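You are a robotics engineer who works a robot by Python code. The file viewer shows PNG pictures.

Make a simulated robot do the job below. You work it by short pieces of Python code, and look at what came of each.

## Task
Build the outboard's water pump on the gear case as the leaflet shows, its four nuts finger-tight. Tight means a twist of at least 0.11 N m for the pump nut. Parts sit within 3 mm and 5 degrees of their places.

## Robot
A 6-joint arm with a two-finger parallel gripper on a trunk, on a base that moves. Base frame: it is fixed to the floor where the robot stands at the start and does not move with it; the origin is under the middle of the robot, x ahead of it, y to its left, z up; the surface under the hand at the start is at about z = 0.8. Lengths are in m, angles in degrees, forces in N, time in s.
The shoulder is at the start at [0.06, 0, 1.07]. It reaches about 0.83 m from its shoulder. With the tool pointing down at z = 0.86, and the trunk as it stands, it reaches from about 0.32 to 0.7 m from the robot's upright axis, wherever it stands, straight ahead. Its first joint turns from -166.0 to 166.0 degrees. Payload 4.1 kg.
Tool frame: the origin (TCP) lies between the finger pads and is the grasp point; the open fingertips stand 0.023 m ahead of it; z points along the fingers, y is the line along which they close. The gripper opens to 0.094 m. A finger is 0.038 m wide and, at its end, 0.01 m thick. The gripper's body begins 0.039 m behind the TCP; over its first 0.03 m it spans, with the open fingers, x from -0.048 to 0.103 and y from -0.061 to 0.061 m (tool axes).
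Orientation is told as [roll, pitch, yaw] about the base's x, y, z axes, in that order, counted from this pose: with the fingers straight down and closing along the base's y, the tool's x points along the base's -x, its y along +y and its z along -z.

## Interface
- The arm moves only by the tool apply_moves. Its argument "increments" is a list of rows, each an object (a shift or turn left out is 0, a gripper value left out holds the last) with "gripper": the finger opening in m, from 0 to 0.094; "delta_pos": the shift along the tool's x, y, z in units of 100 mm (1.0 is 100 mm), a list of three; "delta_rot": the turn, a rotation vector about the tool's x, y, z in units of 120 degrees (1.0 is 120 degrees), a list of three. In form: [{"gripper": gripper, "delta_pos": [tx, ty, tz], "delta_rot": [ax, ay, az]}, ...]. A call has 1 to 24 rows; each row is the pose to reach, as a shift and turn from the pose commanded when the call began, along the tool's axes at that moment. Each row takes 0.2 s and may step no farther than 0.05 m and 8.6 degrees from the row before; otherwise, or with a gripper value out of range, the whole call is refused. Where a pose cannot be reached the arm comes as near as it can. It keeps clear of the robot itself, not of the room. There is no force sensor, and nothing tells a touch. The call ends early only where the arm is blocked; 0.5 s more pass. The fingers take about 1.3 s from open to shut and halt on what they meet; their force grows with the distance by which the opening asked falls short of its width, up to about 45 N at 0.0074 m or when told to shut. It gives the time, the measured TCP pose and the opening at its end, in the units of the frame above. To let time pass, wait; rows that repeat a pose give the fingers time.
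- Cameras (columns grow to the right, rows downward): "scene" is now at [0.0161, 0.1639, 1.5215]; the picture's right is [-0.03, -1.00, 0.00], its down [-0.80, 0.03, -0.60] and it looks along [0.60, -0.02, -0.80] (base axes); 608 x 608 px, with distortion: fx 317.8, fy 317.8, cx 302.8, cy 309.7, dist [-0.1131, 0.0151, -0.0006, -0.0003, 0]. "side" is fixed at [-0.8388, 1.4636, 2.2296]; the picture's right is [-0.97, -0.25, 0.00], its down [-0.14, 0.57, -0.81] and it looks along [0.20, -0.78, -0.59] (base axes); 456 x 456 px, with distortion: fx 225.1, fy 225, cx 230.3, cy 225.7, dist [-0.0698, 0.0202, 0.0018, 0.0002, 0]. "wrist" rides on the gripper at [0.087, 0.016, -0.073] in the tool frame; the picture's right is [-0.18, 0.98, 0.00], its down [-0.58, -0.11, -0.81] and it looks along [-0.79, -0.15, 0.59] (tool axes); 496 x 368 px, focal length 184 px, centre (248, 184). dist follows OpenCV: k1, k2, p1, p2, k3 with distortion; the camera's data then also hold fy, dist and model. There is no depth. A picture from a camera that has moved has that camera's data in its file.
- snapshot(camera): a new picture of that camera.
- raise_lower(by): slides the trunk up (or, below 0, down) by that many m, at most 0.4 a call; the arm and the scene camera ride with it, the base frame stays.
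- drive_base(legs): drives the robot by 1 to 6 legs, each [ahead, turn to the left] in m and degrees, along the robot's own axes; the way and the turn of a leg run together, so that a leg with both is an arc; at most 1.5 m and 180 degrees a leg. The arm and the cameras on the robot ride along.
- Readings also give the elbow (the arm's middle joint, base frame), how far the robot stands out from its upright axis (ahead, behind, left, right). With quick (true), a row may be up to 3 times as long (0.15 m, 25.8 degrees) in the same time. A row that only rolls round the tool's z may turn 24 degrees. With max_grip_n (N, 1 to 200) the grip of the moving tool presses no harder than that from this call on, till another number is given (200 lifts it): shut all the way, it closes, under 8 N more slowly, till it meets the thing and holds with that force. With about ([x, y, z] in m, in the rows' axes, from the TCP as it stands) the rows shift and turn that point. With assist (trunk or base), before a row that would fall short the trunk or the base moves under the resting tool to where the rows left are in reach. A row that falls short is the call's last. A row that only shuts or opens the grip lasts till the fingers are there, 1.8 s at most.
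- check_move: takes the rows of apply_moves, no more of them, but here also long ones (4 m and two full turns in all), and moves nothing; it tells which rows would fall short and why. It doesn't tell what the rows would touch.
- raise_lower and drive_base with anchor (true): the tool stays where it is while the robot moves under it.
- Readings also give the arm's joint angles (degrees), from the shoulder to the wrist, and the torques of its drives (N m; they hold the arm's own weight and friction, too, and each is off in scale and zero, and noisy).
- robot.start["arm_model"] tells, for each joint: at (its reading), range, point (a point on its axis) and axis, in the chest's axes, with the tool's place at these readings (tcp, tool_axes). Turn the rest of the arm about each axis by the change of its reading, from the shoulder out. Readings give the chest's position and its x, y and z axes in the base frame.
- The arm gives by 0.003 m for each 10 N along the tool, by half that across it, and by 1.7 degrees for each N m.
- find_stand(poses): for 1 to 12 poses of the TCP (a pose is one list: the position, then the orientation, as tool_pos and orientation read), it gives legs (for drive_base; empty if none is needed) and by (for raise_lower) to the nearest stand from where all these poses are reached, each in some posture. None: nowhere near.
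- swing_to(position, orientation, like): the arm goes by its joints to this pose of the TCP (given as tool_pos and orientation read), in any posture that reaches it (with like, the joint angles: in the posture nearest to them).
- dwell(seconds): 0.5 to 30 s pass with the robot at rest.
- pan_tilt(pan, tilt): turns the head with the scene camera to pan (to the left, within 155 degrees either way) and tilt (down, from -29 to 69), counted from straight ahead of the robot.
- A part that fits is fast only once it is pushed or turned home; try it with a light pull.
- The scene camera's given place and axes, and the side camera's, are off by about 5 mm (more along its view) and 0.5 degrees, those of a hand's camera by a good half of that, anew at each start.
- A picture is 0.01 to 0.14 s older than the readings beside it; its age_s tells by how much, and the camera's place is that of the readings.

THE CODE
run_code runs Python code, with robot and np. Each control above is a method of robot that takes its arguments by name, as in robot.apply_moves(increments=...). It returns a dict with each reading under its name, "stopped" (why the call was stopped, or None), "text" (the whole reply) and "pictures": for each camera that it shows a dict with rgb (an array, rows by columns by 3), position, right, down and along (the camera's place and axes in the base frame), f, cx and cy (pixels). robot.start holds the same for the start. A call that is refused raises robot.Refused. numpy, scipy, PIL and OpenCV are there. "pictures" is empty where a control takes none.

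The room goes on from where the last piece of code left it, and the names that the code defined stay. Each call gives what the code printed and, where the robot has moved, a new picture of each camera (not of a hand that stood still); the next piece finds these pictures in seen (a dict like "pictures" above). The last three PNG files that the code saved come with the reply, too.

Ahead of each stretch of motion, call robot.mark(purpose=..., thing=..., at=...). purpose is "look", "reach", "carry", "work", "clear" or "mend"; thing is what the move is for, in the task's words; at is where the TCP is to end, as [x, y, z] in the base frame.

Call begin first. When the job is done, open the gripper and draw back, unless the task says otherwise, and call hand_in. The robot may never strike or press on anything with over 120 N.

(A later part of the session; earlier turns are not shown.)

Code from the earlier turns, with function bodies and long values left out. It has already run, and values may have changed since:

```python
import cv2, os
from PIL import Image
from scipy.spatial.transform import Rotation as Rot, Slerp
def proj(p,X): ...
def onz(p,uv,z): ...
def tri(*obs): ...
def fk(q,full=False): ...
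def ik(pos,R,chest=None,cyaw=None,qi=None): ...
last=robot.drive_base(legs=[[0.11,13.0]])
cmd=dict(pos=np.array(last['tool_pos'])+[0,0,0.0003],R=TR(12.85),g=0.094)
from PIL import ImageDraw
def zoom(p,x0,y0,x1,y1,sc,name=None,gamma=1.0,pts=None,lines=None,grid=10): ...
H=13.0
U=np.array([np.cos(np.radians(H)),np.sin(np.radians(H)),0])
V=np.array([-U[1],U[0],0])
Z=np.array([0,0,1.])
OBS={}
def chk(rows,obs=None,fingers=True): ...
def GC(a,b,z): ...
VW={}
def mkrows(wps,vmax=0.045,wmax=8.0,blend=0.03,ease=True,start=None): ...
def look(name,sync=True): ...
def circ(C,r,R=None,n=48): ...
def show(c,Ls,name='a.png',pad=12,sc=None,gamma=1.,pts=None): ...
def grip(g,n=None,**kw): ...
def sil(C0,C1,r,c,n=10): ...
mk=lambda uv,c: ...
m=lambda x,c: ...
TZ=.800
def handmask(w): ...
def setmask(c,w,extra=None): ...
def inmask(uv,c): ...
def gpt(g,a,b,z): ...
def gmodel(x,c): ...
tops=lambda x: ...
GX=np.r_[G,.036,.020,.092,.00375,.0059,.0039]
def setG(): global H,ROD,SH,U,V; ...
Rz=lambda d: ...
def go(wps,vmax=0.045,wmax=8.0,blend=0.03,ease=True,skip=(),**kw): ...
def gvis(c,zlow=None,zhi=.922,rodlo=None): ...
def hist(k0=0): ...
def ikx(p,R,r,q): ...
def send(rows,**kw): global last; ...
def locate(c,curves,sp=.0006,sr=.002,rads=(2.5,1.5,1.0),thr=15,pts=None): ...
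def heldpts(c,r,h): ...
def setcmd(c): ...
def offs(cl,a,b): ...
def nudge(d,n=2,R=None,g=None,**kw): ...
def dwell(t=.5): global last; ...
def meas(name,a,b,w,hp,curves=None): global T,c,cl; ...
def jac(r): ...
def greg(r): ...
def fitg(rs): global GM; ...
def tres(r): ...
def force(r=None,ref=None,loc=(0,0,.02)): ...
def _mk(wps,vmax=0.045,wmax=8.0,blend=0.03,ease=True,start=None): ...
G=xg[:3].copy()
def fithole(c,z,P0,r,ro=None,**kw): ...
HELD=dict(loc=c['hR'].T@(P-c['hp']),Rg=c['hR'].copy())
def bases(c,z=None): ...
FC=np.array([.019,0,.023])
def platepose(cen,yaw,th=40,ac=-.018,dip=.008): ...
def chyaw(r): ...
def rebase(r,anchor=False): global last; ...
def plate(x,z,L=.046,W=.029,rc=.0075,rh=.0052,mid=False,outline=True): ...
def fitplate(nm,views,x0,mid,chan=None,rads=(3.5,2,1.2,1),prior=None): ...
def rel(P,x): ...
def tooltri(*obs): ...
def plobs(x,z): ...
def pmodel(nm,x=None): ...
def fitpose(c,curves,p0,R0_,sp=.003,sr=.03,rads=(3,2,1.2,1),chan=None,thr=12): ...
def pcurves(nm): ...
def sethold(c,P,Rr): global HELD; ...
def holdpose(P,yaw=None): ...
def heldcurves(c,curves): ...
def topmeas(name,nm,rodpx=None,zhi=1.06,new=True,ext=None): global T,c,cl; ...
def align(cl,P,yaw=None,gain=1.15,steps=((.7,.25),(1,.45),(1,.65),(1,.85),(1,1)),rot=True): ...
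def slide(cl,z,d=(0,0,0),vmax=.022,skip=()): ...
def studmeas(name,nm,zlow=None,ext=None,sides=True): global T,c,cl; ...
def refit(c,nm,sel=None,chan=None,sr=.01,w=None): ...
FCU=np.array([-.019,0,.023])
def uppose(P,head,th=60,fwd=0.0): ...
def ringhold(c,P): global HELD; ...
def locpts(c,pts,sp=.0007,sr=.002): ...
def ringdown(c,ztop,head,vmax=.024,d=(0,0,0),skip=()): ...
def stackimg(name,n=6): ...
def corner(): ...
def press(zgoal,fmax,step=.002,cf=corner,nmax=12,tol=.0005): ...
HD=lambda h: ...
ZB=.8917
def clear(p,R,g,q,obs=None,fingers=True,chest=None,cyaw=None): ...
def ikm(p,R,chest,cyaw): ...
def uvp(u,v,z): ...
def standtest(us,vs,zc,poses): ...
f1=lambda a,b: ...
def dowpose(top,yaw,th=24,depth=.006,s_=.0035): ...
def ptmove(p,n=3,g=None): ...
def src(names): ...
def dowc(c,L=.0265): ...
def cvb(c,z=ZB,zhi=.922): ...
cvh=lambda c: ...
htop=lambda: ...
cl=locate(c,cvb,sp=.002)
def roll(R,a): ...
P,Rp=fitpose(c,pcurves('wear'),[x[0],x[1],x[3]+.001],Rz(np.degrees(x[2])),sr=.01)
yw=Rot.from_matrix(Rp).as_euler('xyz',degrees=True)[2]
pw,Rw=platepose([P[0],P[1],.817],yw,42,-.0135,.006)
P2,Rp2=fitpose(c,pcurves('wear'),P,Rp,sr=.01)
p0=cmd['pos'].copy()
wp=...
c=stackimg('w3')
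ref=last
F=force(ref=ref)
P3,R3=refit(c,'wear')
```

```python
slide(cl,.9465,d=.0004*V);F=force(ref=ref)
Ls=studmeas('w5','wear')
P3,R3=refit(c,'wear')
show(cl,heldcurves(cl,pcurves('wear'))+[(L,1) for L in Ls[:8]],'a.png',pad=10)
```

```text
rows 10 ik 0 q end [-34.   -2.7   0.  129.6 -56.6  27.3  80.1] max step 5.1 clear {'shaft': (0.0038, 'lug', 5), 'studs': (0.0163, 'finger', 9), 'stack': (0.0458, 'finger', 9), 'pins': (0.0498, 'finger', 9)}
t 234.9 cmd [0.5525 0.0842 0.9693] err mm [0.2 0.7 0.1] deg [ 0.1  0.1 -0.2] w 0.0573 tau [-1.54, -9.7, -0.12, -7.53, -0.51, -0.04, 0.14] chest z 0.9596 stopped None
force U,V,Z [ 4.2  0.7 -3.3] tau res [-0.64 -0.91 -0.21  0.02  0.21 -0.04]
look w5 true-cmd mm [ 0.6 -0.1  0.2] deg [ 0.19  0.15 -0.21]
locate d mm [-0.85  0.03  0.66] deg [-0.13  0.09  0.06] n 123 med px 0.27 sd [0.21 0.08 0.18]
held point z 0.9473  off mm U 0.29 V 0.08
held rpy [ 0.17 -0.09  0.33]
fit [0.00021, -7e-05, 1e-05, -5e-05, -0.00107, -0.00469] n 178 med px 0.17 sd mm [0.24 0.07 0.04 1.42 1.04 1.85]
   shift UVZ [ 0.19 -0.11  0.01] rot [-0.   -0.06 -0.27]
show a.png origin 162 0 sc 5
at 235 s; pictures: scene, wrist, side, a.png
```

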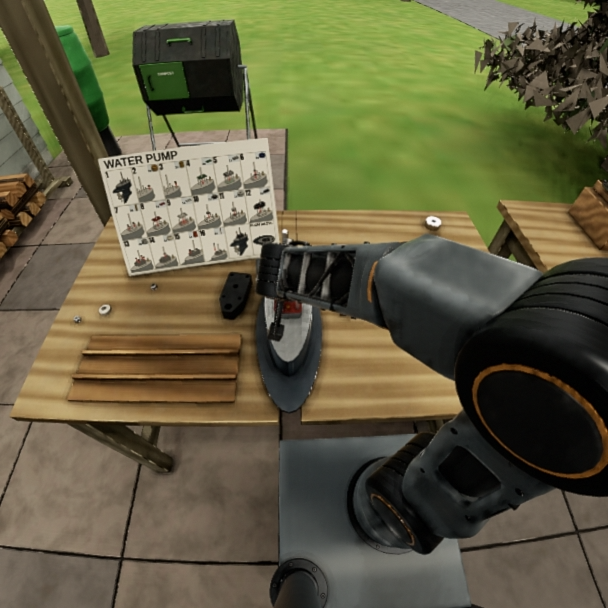

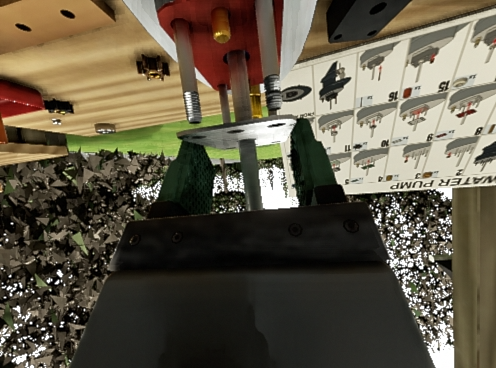

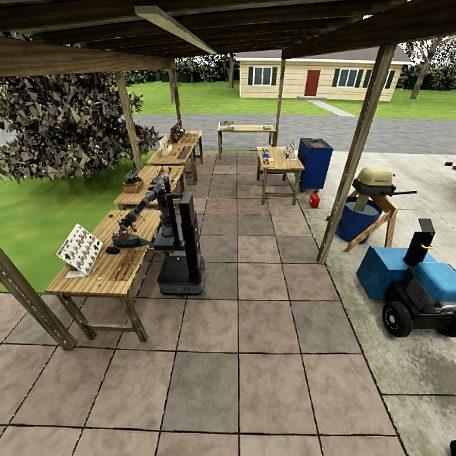

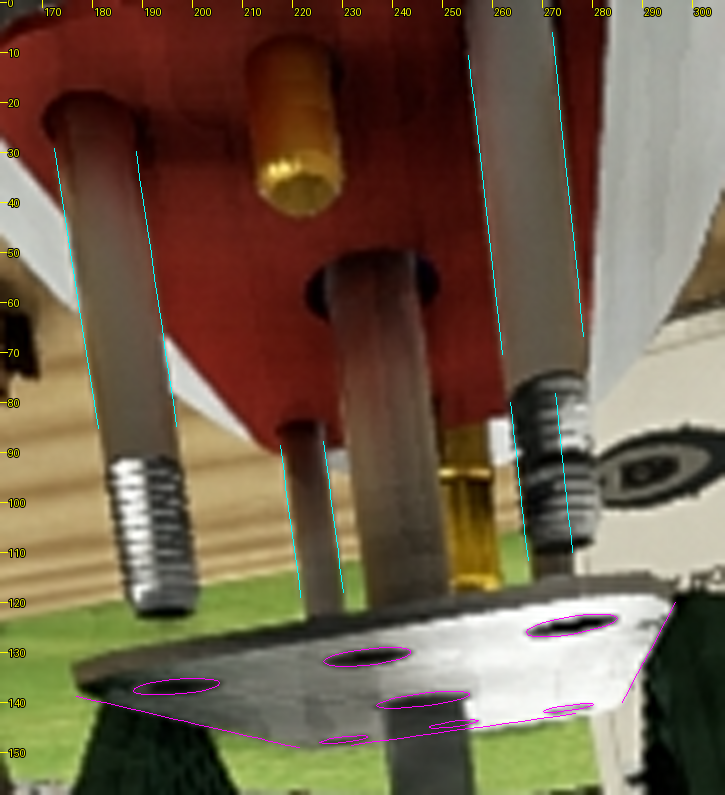

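```python
ref=last
slide(cl,.931,vmax=.006);F=force(ref=ref)
if F[2]<6:
    go([(cmd['pos']-(.931-.9018)*Z,None)],vmax=.012,skip=('stack',));F=force(ref=ref)
c=look('w6',sync=False);print(c['hp']+c['hR']@HELD['loc'])
show(c,heldcurves(c,pcurves('wear')),'a.png',pad=25)
```

```text
rows 7 ik 0 q end [-34.   -1.    0.  130.9 -61.6  25.8  85.8] max step 1.9 clear {'shaft': (0.0041, 'lug', 0), 'studs': (0.0066, 'finger', 6), 'deck': (0.0497, 'finger', 6), 'stack': (0.0303, 'finger', 6), 'pins': (0.0395, 'finger', 6)}
t 236.7 cmd [0.5522 0.0841 0.9538] err mm [ 1.8 -0.  -0.1] deg [ 0.2  0.1 -0.2] w 0.0573 tau [-1.26, -9.35, 0.06, -7.57, -0.56, 0.0, 0.15] chest z 0.9596 stopped None
force U,V,Z [-2.2 -0.2  1.3] tau res [ 0.28  0.68 -0.21 -0.06 -0.02  0.01]
rows 7 ik 0 q end [-34.    2.7   0.  132.9 -72.9  23.6  98.2] max step 4.1 clear {'shaft': (0.0041, 'lug', 0), 'studs': (0.0044, 'finger', 1), 'deck': (0.0205, 'finger', 6), 'pins': (0.0266, 'finger', 6)}
t 238.2 cmd [0.5522 0.0841 0.9246] err mm [-0.6  0.5 -0.8] deg [ 0.1  0.1 -0.3] w 0.0573 tau [-1.14, -9.99, 0.06, -6.9, -0.27, 0.17, 0.08] chest z 0.9596 stopped None
force U,V,Z [-1.4  0.1  2. ] tau res [ 0.4   0.75  0.08  0.2  -0.01 -0.06]
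look w6 true-cmd mm [-0.5  1.  -0.5] deg [ 0.08  0.14 -0.23]
[0.5661 0.0885 0.9014]
show a.png origin 152 95 sc 5
at 238 s; pictures: scene, wrist, side, a.png
```

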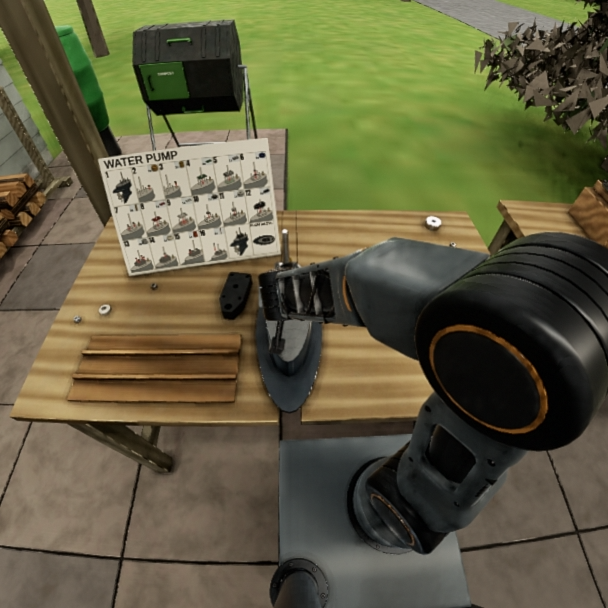

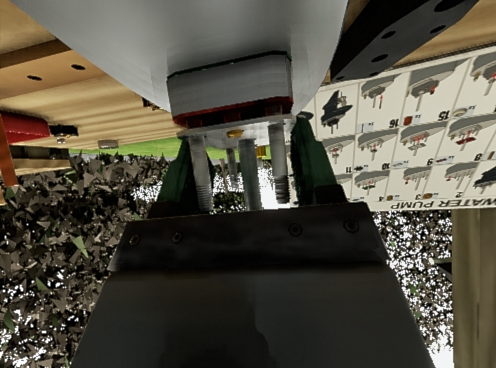

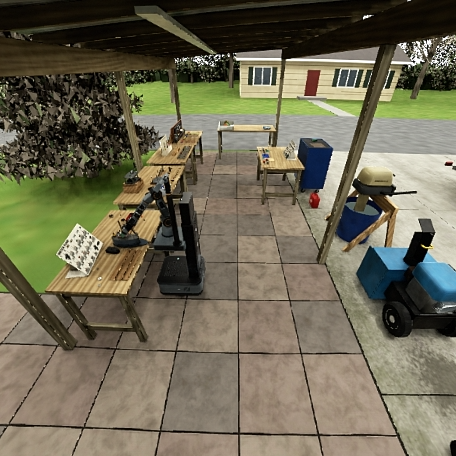

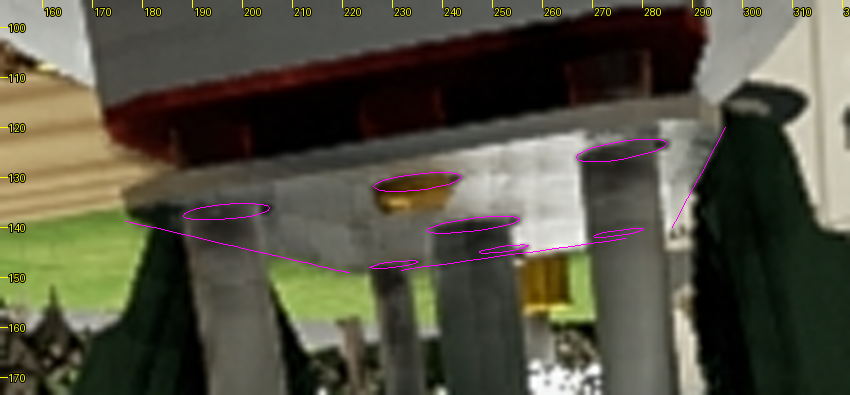

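```python
robot.mark(purpose='clear',thing='wear plate',at=[float(x) for x in cmd['pos']-.05*U+.04*Z])
grip(.072)
c=look('w7',sync='pos');c=stackimg('w7')
show(c,[GC(0,0,ZB+.0045)+L@Rz(H).T for L in pcurves('wear')],'a.png',pad=25,gamma=.7)
print([k for k in VW])
```

```text
t 239.0 cmd [0.5522 0.0841 0.9246] err mm [-0.6  0.6 -0.9] deg [ 0.1  0.1 -0.3] w 0.0726 tau [-1.16, -9.9, 0.07, -6.92, -0.34, 0.15, 0.12] chest z 0.9596 stopped None
look w7 true-cmd mm [-0.5  1.1 -0.5] deg [ 0.08  0.14 -0.23]
show a.png origin 148 84 sc 5
['A1', 'A1s', 'A2', 'A2s', 'A3', 'W0', 'W1', 'bush0', 'bush1', 'bush2', 'bush3', 'bush4', 'bush5', 'bush6', 'bush7', 'bush8', 'bush9', 'bush10', 'sl0', 'sl1', 'sl2', 'sl3', 'sl4', 'g0', 'g1', 'g2', 'g3', 'g4', 'g5', 'g6', 'g7', 'b1', 'b2', 'b3', 'b4', 'b5', 's1', 's2', 's3', 's4', 's5', 's6', 's7', 's8', 's9', 's10', 's11', 's12', 's13', 's14', 's15', 'd0', 'd1', 'd2', 'd3', 'd4', 'd5', 'd6', 'd7', 'd8', 'e1', 'e2', 'e3', 'e4', 'e5', 'e6', 'e7', 'e8', 'r1', 'r2', 'r3', 'r4', 'r5', 'r6', 'r7', 'r8', 'w1', 'w2', 'w3', 'w4', 'w5', 'w6', 'w7']
at 239 s; pictures: scene, wrist, side, a.png
```

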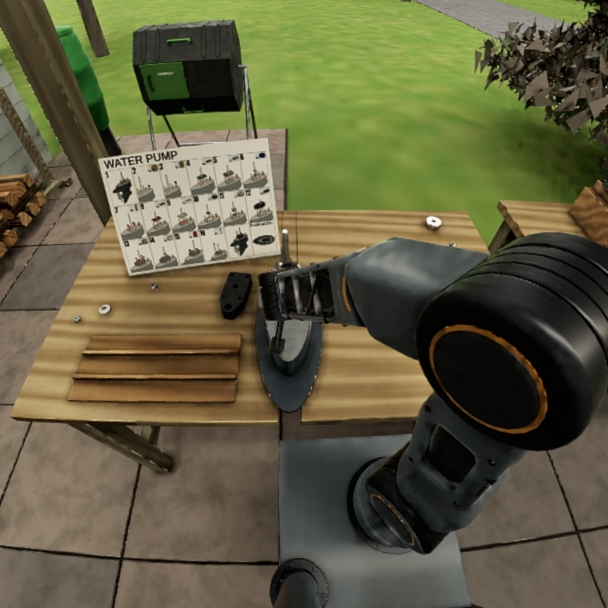

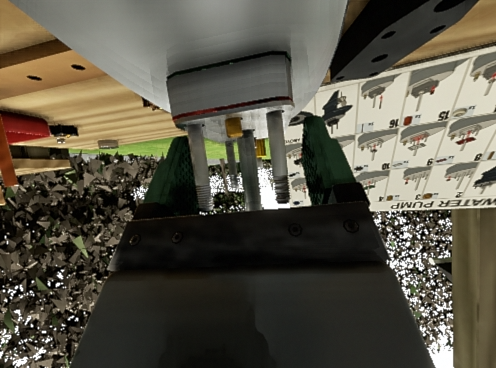

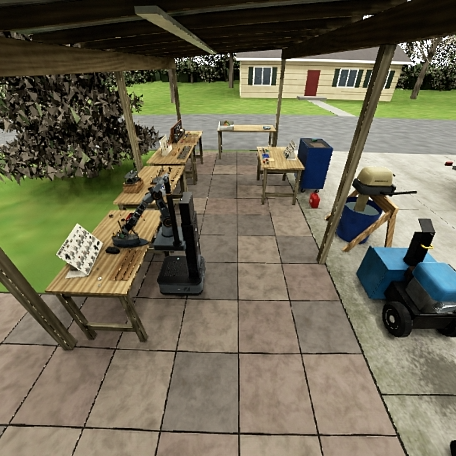

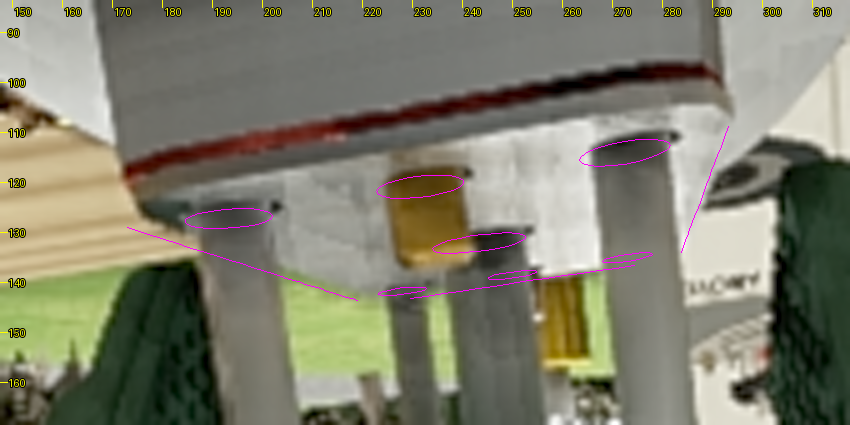

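```python
OBS['stack']=plobs(G,ZB+.004);ZW=.8957;ZLOW=ZW+.0027
IMP=np.array([.831,-.236,.81]);CUP=np.array([1.009,-.271,.81]);OLD=np.array([.725,-.017,.81])
def gallery(P,name,keys=None,R=.035,size=240,gamma=.6,nmax=12):
    out=[]
    for k,w in VW.items():
        c=w.get('cal') if isinstance(w,dict) else None
        if c is None or (keys and k not in keys): continue
        d=(P-c['position'])@c['along']
        if d<.03: continue
        uv=proj(c,P)
        if not(8<uv[0]<488 and 8<uv[1]<360): continue
        if not handmask(.06)[int(uv[1]),int(uv[0])]==0: continue
        out.append((d,k,uv,c))
    out.sort(key=lambda a:a[0]);out=out[:nmax];I=Image.new('RGB',(4*size,((len(out)+3)//4)*size))
    for i,(d,k,uv,c) in enumerate(out):
        r=184*R/d;M=np.array([[size/2/r,0,size/2-uv[0]*size/2/r],[0,size/2/r,size/2-uv[1]*size/2/r]])
        im=cv2.warpAffine(c['rgb'].astype(np.float32),M,(size,size),flags=cv2.INTER_CUBIC);im=Image.fromarray((np.clip(im/255,0,1)**gamma*255).astype(np.uint8));ImageDraw.Draw(im).text((3,3),'%s d%.2f %s'%(k,d,uv.round()),fill=(255,255,0));I.paste(im,((i%4)*size,(i//4)*size))
    I.save(name)
gallery(IMP,'a.png');gallery(CUP,'b.png');gallery(OLD,'c.png')
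```

```text
at 239 s; pictures: a.png, b.png, c.png
```

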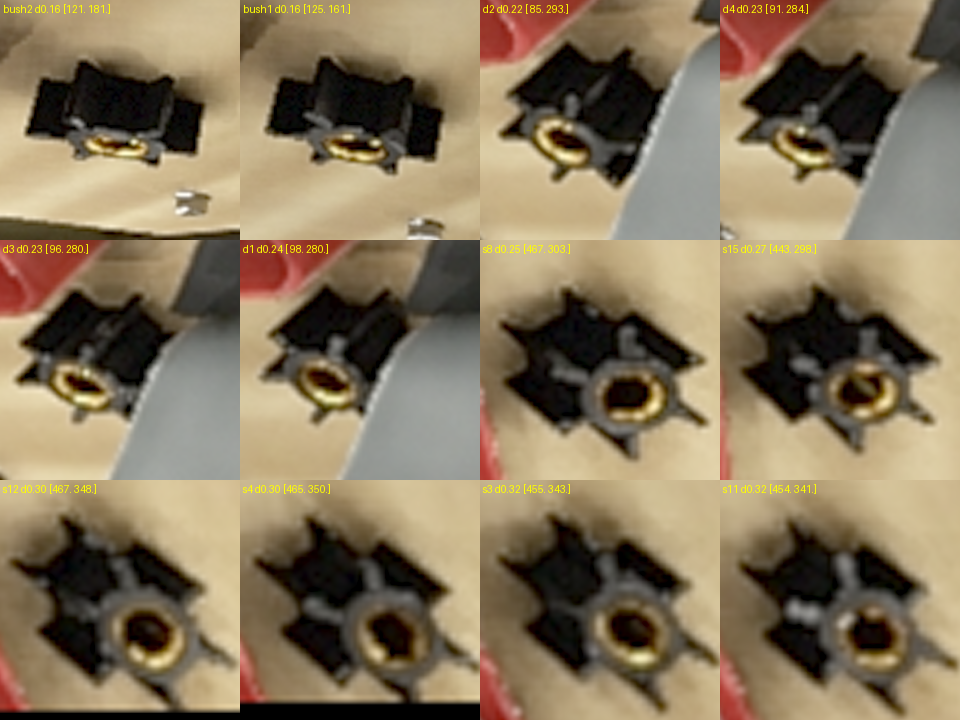

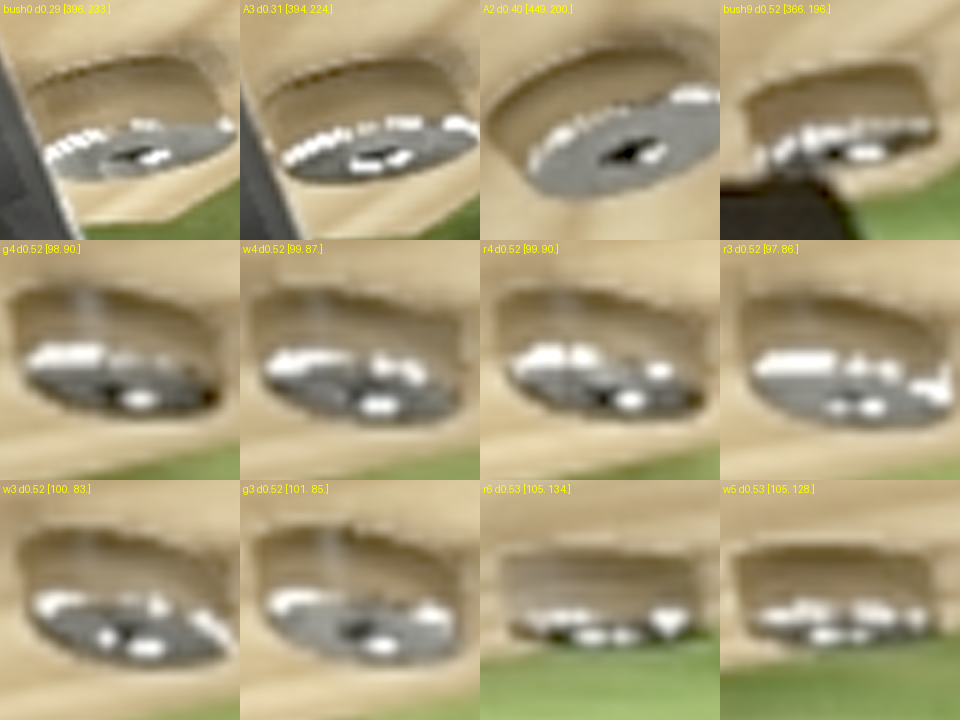

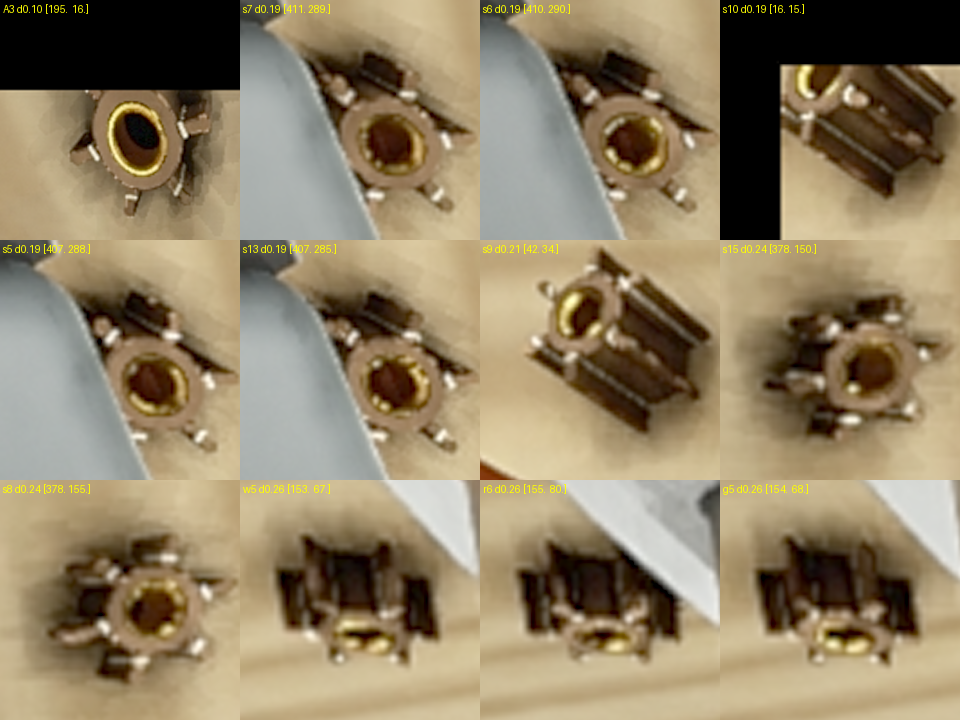

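```python
keys=['bush2','bush1','d2','s8','s15','s4']
def impc(x,c=None):
    cx,cy,zt,rh,rb,R,ph,zv=x;L=[circ([cx,cy,zt],rh,n=24),circ([cx,cy,zt],rb,n=24)]
    for k in range(6):
        e=np.array([np.cos(ph+k*np.pi/3),np.sin(ph+k*np.pi/3),0]);C=np.array([cx,cy,0])
        L.append(np.array([C+rh*e+zt*Z,C+R*e+zv*Z,C+R*e+TZ*Z,C+rh*e+TZ*Z]))
    return L
def multi(keys,P,curves,name,R=.035,size=330,gamma=.6):
    I=Image.new('RGB',(3*size,((len(keys)+2)//3)*size))
    for i,k in enumerate(keys):
        c=VW[k]['cal'];d=(P-c['position'])@c['along'];uv=proj(c,P);r=184*R/d;s=size/2/r
        M=np.array([[s,0,size/2-uv[0]*s],[0,s,size/2-uv[1]*s]])
        im=cv2.warpAffine(c['rgb'].astype(np.float32),M,(size,size),flags=cv2.INTER_CUBIC);im=Image.fromarray((np.clip(im/255,0,1)**gamma*255).astype(np.uint8));D=ImageDraw.Draw(im)
        for L in curves(c): D.line([tuple(a) for a in (proj(c,L)-uv)*s+size/2],fill=(0,255,255))
        D.text((3,3),'%s s%.2f %s'%(k,s,uv.round(1)),fill=(255,255,0));I.paste(im,((i%3)*size,(i//3)*size))
    I.save(name)
def gp(k,P,xy,R=.035,size=240):
    c=VW[k]['cal'];d=(P-c['position'])@c['along'];uv=proj(c,P);s=size/2/(184*R/d);return c,uv+(np.array(xy)-size/2)/s
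X,res=tri(gp('bush2',IMP,(115,146)),gp('bush1',IMP,(115,148)),gp('d2',IMP,(82,145)),gp('s8',IMP,(152,155)),gp('s15',IMP,(141,152)),gp('s4',IMP,(144,153)));print(X,res)
for k,pts in(('s8',[(192,167),(153,207),(95,130),(147,95)]),('s15',[(203,172),(136,198),(82,121),(137,90)]),('s4',[(205,177),(142,212),(75,127),(132,90)])):
    for p_ in pts:
        v=onz(*gp(k,IMP,p_),X[2]-.001)-X;print(k,round(np.hypot(*v[:2]),4),round(np.degrees(np.arctan2(v[1],v[0]))%60,1))
```

```text
[ 0.8325 -0.2404  0.8167] [0.0011 0.0013 0.0008 0.0006 0.0007 0.0019]
s8 0.0128 33.3
s8 0.019 37.2
s8 0.0143 33.2
s8 0.0175 31.2
s15 0.0176 39.0
s15 0.0166 34.0
s15 0.0182 32.4
s15 0.0201 41.5
s4 0.0134 28.5
s4 0.0166 7.3
s4 0.0185 35.9
s4 0.0164 30.1
at 239 s; pictures: none, as the robot has not moved
```

```python
xi=[.8325,-.2404,.8167,.0115,.008,.0195,np.radians(34),.8145]
multi(keys,np.array([.8325,-.2404,.809]),lambda c:impc(xi),'a.png')
```

```text
at 239 s; pictures: a.png
```

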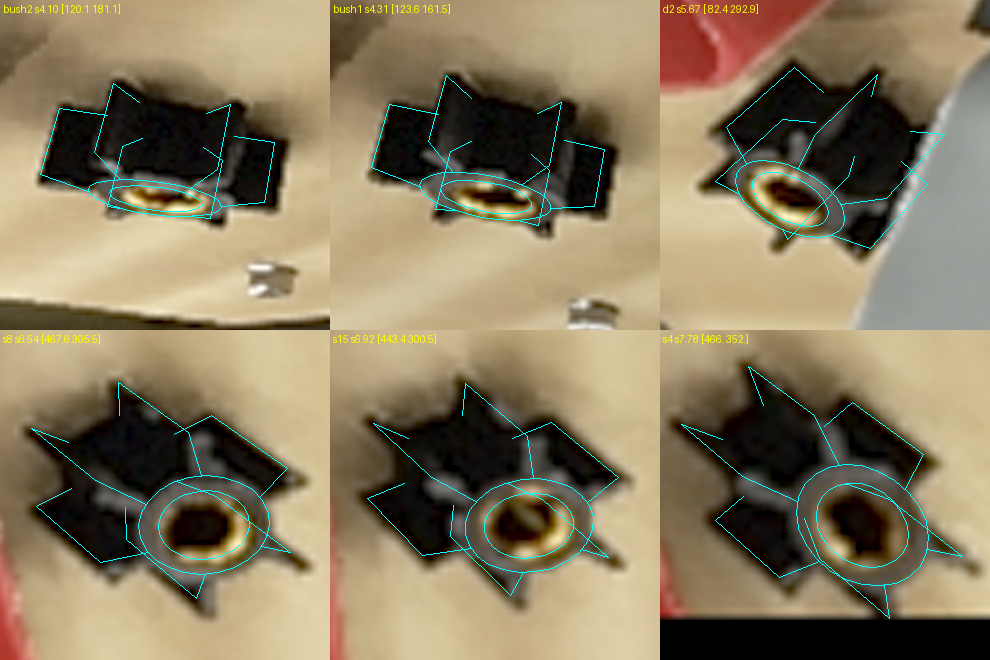

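```python
IMP=np.array([.8325,-.2404,.8167]);ch=np.array(last['chest position'])
def tst(nm,p,R,g,thr=.015,qi=None):
    q,e=ikm(p,R,np.array(last['chest position']),chyaw(last)) if qi is None else ik(p,R,qi=qi);print('  %-12s'%nm,q,e,{k:v for k,v in clear(p,R,g,q).items() if v[0]<thr});return q
for hd in(-86,-26,94):
    tst('pick %d'%hd,*uppose(np.r_[IMP[:2],.802],hd,63,.005),.05)
for hd in(H-46,H+46,H+134,H-134):
    for z in(1.072,.99,.94,.903): tst('%d z%.3f'%(hd,z),*uppose(GC(0,0,z),hd,63,.005),.04)
```

```text
pick -86     [  4.2  65.5   0.   56.1 -64.2  80.2 -59.3] 0.0 {'tray': (0.0066, 'finger'), 'bench': (0.002, 'hand')}
  pick -26     [  12.8   42.6    0.   102.4 -134.6   34.   -27.3] 0.0 {'tube': (-0.028, 'wrist'), 'tray': (-0.0068, 'finger'), 'bench': (0.002, 'hand')}
  pick 94      [  34.    87.6    0.    12.7 -122.3 -105.5 -111.2] 9.5 {'tray': (-0.004, 'rail'), 'bench': (0.002, 'hand')}
  -33 z1.072   [-46.3   7.7   0.  102.8 -63.6  83.4 -70.3] 0.0 {}
  -33 z0.990   [-46.3  13.1   0.  110.8 -65.6  77.7 -58.1] 0.0 {'shaft': (0.0145, 'finger')}
  -33 z0.940   [-46.3  18.    0.  113.8 -67.4  74.5 -50.6] 0.0 {'shaft': (0.0145, 'finger'), 'studs': (0.0074, 'finger')}
  -33 z0.903   [-46.3  22.3   0.  115.3 -69.   72.4 -45. ] 0.0 {'shaft': (0.012, 'cam'), 'studs': (0.0021, 'finger'), 'stack': (0.0073, 'finger'), 'pins': (0.0116, 'finger')}
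  58 z1.072    [-11.6 -14.5   0.  126.3  73.5  31.   92.3] 0.0 {}
  58 z0.990    [-11.6  -7.8   0.  135.2 100.4  30.2  61.1] 0.0 {'shaft': (0.0145, 'finger')}
  58 z0.940    [-11.6  -1.2   0.  138.9 116.2  33.4  42.6] 0.0 {'shaft': (0.0145, 'finger'), 'studs': (0.0073, 'finger')}
  58 z0.903    [-11.6   4.8   0.  140.7 125.6  37.4  31.1] 0.0 {'shaft': (0.012, 'cam'), 'studs': (0.002, 'finger'), 'stack': (0.0073, 'finger'), 'pins': (0.0112, 'finger')}
  146 z1.072   [ -6.1  26.7   0.   76.6  51.4 114.8  58.6] 0.0 {}
  146 z0.990   [ -6.1  30.4   0.   85.2  47.9 106.8  48.6] 0.0 {'shaft': (0.0145, 'finger')}
  146 z0.940   [ -6.1  34.1   0.   88.3  46.6 102.2  43.5] 0.0 {'shaft': (0.0145, 'finger'), 'studs': (0.0074, 'finger')}
  146 z0.903   [-6.1 37.4  0.  89.7 45.9 98.9 40. ] 0.0 {'shaft': (0.012, 'cam'), 'studs': (0.0021, 'finger'), 'stack': (0.0073, 'finger'), 'pins': (0.0111, 'finger')}
  -121 z1.072  [-29.2  27.3   0.   81.5 -21.  115.  -21.5] 123.7 {}
  -121 z0.990  [-29.5  35.3   0.   79.9 -18.3 115.  -18.1] 78.7 {'shaft': (0.0145, 'finger')}
  -121 z0.940  [-29.6  41.2   0.   77.6 -17.2 115.  -16.5] 54.0 {'shaft': (0.0046, 'fore'), 'studs': (0.0073, 'finger')}
  -121 z0.903  [-29.7  46.    0.   75.1 -16.5 115.  -15.6] 37.4 {'shaft': (-0.0039, 'fore'), 'studs': (0.002, 'finger'), 'stack': (0.0073, 'finger'), 'pins': (0.0112, 'finger')}
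at 239 s; pictures: none, as the robot has not moved
```

```python
def qpose(q):
    C=np.array(last['chest axes']).T;p,R=fk(q);return np.array(last['chest position'])+C@p,C@R
def trace(rows,thr=.03):
    q=np.array(last['joint angles'])
    for i,(p,R,g) in enumerate(rows):
        q,e=ik(p,R,qi=q);print(i,np.r_[rel(p,G),p[2]].round(3),q,e if e else '',{k:v for k,v in clear(p,R,max(g,last['gripper_width'] if g==0 else 0),q).items() if v[0]<thr})
pi_,Ri=uppose(np.r_[IMP[:2],.802],-86,63,.005)
p0=cmd['pos'].copy();qa,_=ik(p0-.07*U+.05*Z,cmd['R']);qb,_=ikm(pi_+.05*Z,Ri,ch,chyaw(last));print(qa,qb,rel(pi_,G))
Rq=lambda a:qpose(qa+(qb-qa)*a)[1]
wp=[(p0-.02*U+.018*Z,None),(p0-.065*U+.05*Z-.008*V,Rq(.02)),(GC(-.085,-.09,.99),Rq(.2),.05),(GC(-.03,-.2,.99),Rq(.42)),(GC(.07,-.29,.96),Rq(.66)),(GC(.16,-.345,.91),Rq(.88)),(pi_+.05*Z,Ri),(pi_+.03*Z,Ri)]
rows=mkrows(wp,vmax=.045,blend=.03);print(chk(rows));trace(rows)
```

```text
[-43.1 -13.2   0.  138.9 -56.3  34.1  86.2] [  4.2  60.3   0.   57.1 -63.6  82.1 -63.2] [ 0.1891 -0.3713]
rows 24 ik 0 q end [  4.2  62.3   0.   57.  -63.9  81.3 -61.5] max step 10.2 clear {'tube': (0.0119, 'finger', 12), 'shaft': (0.0142, 'lug', 0), 'studs': (0.0107, 'finger', 1), 'deck': (0.0288, 'finger', 0), 'stack': (0.0093, 'finger', 0), 'tray': (0.0097, 'finger', 23), 'pins': (0.0336, 'finger', 0), 'bench': (0.032, 'hand', 23)}
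True
0 [-0.025  0.001  0.933] [-35.3   0.3   0.  133.8 -69.7  24.9  95.6]  {'shaft': (0.0142, 'lug'), 'studs': (0.011, 'finger'), 'deck': (0.0288, 'finger'), 'stack': (0.0093, 'finger')}
1 [-0.047 -0.001  0.951] [-37.7  -5.1   0.  136.  -63.5  28.3  90. ]  {'studs': (0.0107, 'finger'), 'stack': (0.0253, 'finger')}
2 [-0.076 -0.011  0.972] [-40.7 -12.5   0.  138.8 -57.3  34.   82.7]  {'studs': (0.0245, 'finger')}
3 [-0.081 -0.035  0.979] [-39.6 -15.3   0.  139.7 -54.9  38.6  72.5]  {}
4 [-0.083 -0.061  0.984] [-37.3 -17.4   0.  140.7 -54.8  42.   63.7]  {}
5 [-0.083 -0.087  0.989] [-34.6 -19.    0.  141.7 -56.3  44.6  56. ]  {}
6 [-0.073 -0.115  0.99 ] [-29.4 -18.1   0.  140.8 -56.2  45.3  45.8]  {}
7 [-0.059 -0.143  0.99 ] [-24.  -15.9   0.  139.2 -57.4  45.5  36.7]  {}
8 [-0.045 -0.171  0.99 ] [-19.1 -13.2   0.  137.5 -60.   45.9  29.1]  {}
9 [-0.029 -0.198  0.989] [-14.7  -9.8   0.  135.5 -63.8  46.2  23.3]  {}
10 [-0.008 -0.22   0.983] [-10.8  -4.1   0.  131.  -64.4  47.1  15.4]  {}
11 [ 0.016 -0.241  0.976] [ -7.7   2.1   0.  125.9 -65.5  48.9   8.4]  {}
12 [ 0.039 -0.262  0.969] [ -5.2   8.3   0.  120.5 -66.9  51.2   1.7]  {'tube': (0.0119, 'finger')}
13 [ 0.062 -0.282  0.962] [ -3.   14.4   0.  114.7 -68.7  53.9  -4.6]  {'tube': (0.0196, 'finger')}
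14 [ 0.085 -0.299  0.952] [ -1.4  20.9   0.  107.9 -68.1  57.  -12.6]  {}
15 [ 0.107 -0.313  0.939] [ -0.2  27.7   0.  100.2 -66.7  60.7 -21.2]  {}
16 [ 0.129 -0.326  0.927] [  0.9  34.7   0.   91.9 -65.8  64.9 -29.8]  {}
17 [ 0.151 -0.34   0.915] [  1.8  41.9   0.   82.7 -65.5  69.5 -38.4]  {}
18 [ 0.168 -0.352  0.901] [  2.8  48.7   0.   73.5 -64.6  74.  -47.6]  {}
19 [ 0.181 -0.364  0.888] [  3.7  55.6   0.   63.9 -63.8  78.9 -57.1]  {'tray': (0.0279, 'finger')}
20 [ 0.188 -0.371  0.878] [  4.1  60.2   0.   57.5 -63.7  81.9 -62.8]  {'tray': (0.0227, 'finger')}
21 [ 0.189 -0.371  0.866] [  4.2  61.6   0.   57.  -63.8  81.5 -62.1]  {'tray': (0.0136, 'finger')}
22 [ 0.189 -0.371  0.861] [  4.2  62.1   0.   57.  -63.9  81.3 -61.7]  {'tray': (0.0104, 'finger')}
23 [ 0.189 -0.371  0.859] [  4.2  62.3   0.   57.  -63.9  81.3 -61.5]  {'tray': (0.0097, 'finger')}
at 239 s; pictures: none, as the robot has not moved
```

```python
wp[3]=(GC(-.03,-.2,1.005),Rq(.42));wp[4]=(GC(.07,-.29,.98),Rq(.66));wp[5]=(GC(.16,-.345,.915),Rq(.88));wp[-1]=(pi_+.032*Z,Ri)
robot.mark(purpose='reach',thing='impeller',at=[float(x) for x in pi_])
go(wp,vmax=.045,blend=.03)
c=look('i1',sync='pos');c=stackimg('i1')
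show(c,impc(xi),'a.png',pad=45,gamma=.6)
```

```text
rows 24 ik 0 q end [  4.2  62.1   0.   57.  -63.8  81.3 -61.7] max step 10.9 clear {'tube': (0.0297, 'finger', 12), 'shaft': (0.0141, 'lug', 0), 'studs': (0.0111, 'finger', 1), 'deck': (0.0288, 'finger', 0), 'stack': (0.0094, 'finger', 0), 'tray': (0.0105, 'finger', 23), 'pins': (0.0338, 'finger', 0), 'bench': (0.034, 'hand', 23)}
t 244.1 cmd [ 0.832  -0.2335  0.8614] err mm [ 0.8 -0.4 -0.4] deg [ 0.3  0.1 -0.2] w 0.0504 tau [-1.32, -22.71, -0.11, -7.14, -0.93, 0.57, 0.15] chest z 0.9596 stopped None
look i1 true-cmd mm [ 0.6 -1.   0.3] deg [ 0.24  0.1  -0.18]
show a.png origin 192 112 sc 6
at 244 s; pictures: scene, wrist, side, a.png
```

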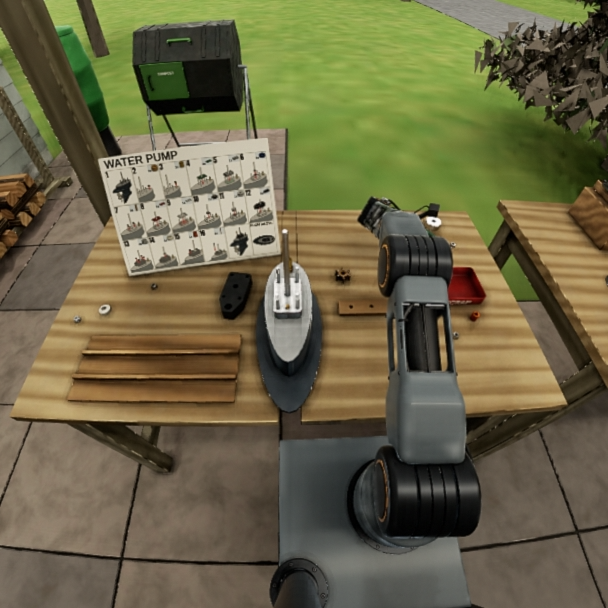

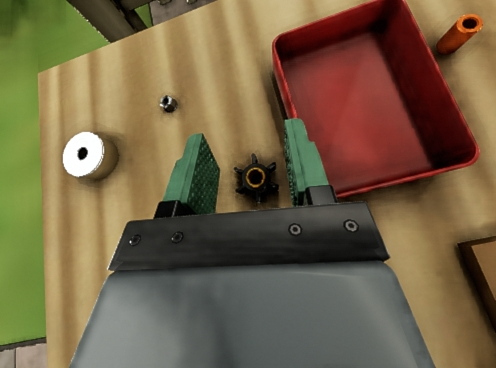

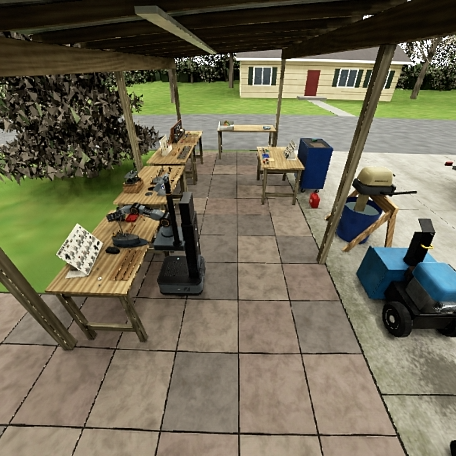

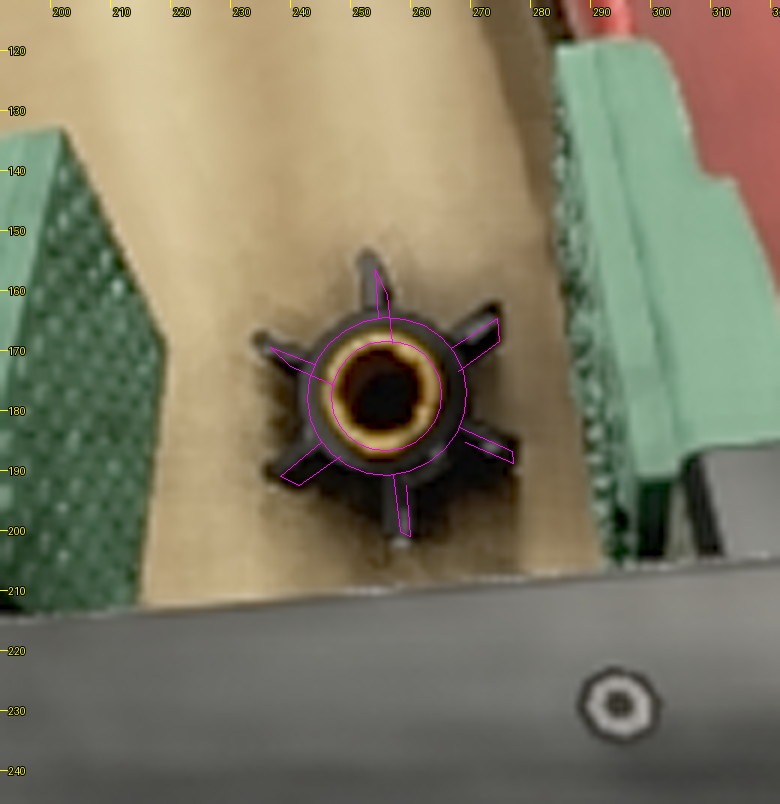

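```python
P,r=fithole(c,.8167,onz(c,(255,176.5),.8167),.0064,.0088);print(P,r)
tips=np.array([onz(c,t,.816)-P for t in[(253,153.5),(274.5,162),(278.3,186.5),(258.3,203),(236,190),(234,167.5)]])
print(np.hypot(tips[:,0],tips[:,1]),np.degrees(np.arctan2(tips[:,1],tips[:,0]))%60)
zoom(c,50,120,130,190,11,'a.png',gamma=.9);zoom(c,150,85,190,120,20,'b.png',gamma=.8);zoom(c,425,0,496,65,12,'c.png',gamma=.8)
```

```text
fit [0.83341, -0.24122, 0.00668, 0.00829] n 98 med px 0.13 sd mm [0.05 0.06 0.06 0.05]
[ 0.8334 -0.2412  0.8167] [0.0067 0.0083]
[0.0211 0.0211 0.0217 0.0228 0.0202 0.0208] [33.4911 35.106  34.6315 35.7818 32.8006 33.4741]
at 244 s; pictures: a.png, b.png, c.png
```

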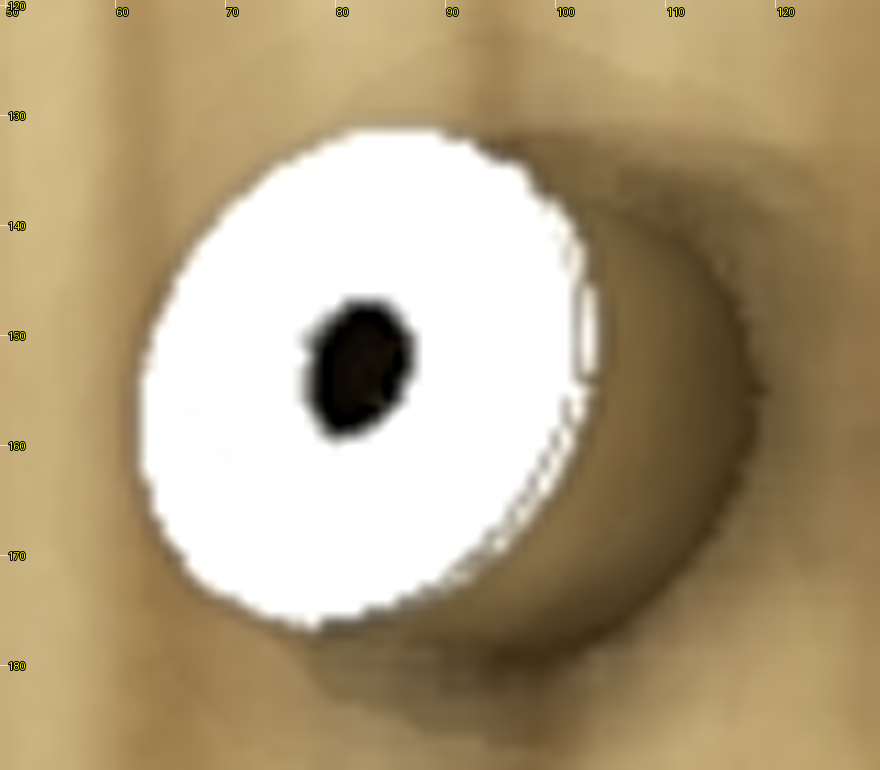

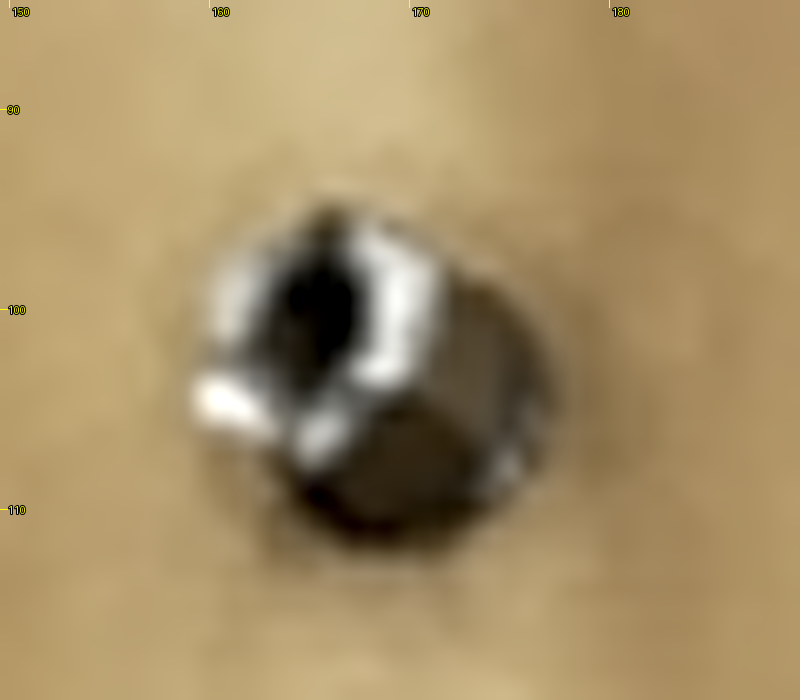

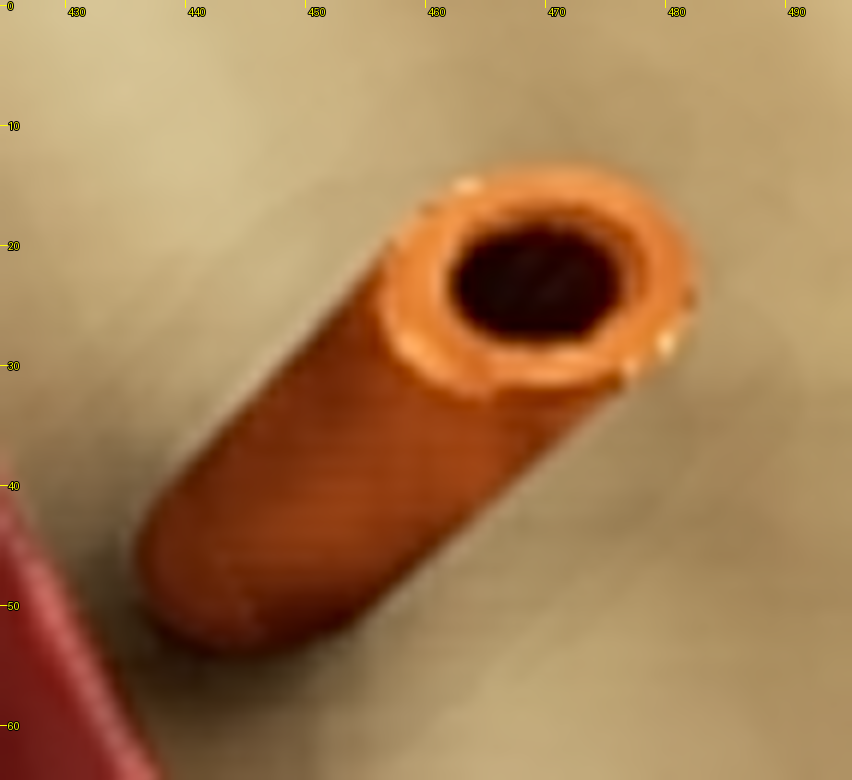

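```python
pi_,Ri=uppose(np.r_[P[:2],.8022],-85.9,63,.005)
ref=last
go([(pi_+.012*Z,Ri),(pi_,Ri)],vmax=.012);F=force(ref=ref);print(corner())
if abs(F[2])<3:
    grip(0,20);F=force(ref=ref)
c=look('i2',sync='pos');c=stackimg('i2')
P2,r=fithole(c,.8167,P,.0066,.0083);print(P2,r,c['hp']+c['hR']@FCU)
ringhold(c,P2)
show(c,[circ(P2,r[0]),circ(P2,r[1]),(circ(P2,.021),1)],'a.png',pad=25,gamma=.6)
```

```text
rows 7 ik 0 q end [  4.3  65.6   0.   56.  -64.3  80.1 -59.5] max step 1.1 clear {'tray': (0.0073, 'finger', 4), 'bench': (0.0022, 'hand', 6)}
t 245.8 cmd [ 0.8329 -0.2344  0.8296] err mm [-0.2 -0.5 -1. ] deg [ 0.4 -0.  -0.2] w 0.0504 tau [-1.02, -23.51, 0.08, -6.56, -1.01, 0.49, 0.14] chest z 0.9596 stopped None
force U,V,Z [-0.4  0.7  0.2] tau res [ 0.3  -0.58  0.45 -0.1  -0.11 -0.01]
[ 0.8335 -0.2465  0.8011]
t 247.2 cmd [ 0.8329 -0.2344  0.8296] err mm [-0.2 -0.3 -1.2] deg [ 0.4 -0.  -0.3] w 0.0369 tau [-1.1, -22.6, 0.2, -6.68, -0.98, 0.55, 0.15] chest z 0.9596 stopped None
force U,V,Z [-0.2  0.5  0.4] tau res [ 0.22  0.33  0.33 -0.07 -0.05 -0.  ]
look i2 true-cmd mm [-0.1 -0.8 -1. ] deg [ 0.34 -0.01 -0.33]
fit [0.83314, -0.24093, 0.00684, 0.00814] n 94 med px 0.09 sd mm [0.04 0.04 0.04 0.04]
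[ 0.8331 -0.2409  0.8167] [0.0068 0.0081] [ 0.8336 -0.2469  0.8012]
ring in hand [-0.0079  0.      0.0106]
show a.png origin 195 115 sc 8
at 247 s; pictures: scene, wrist, side, a.png
```

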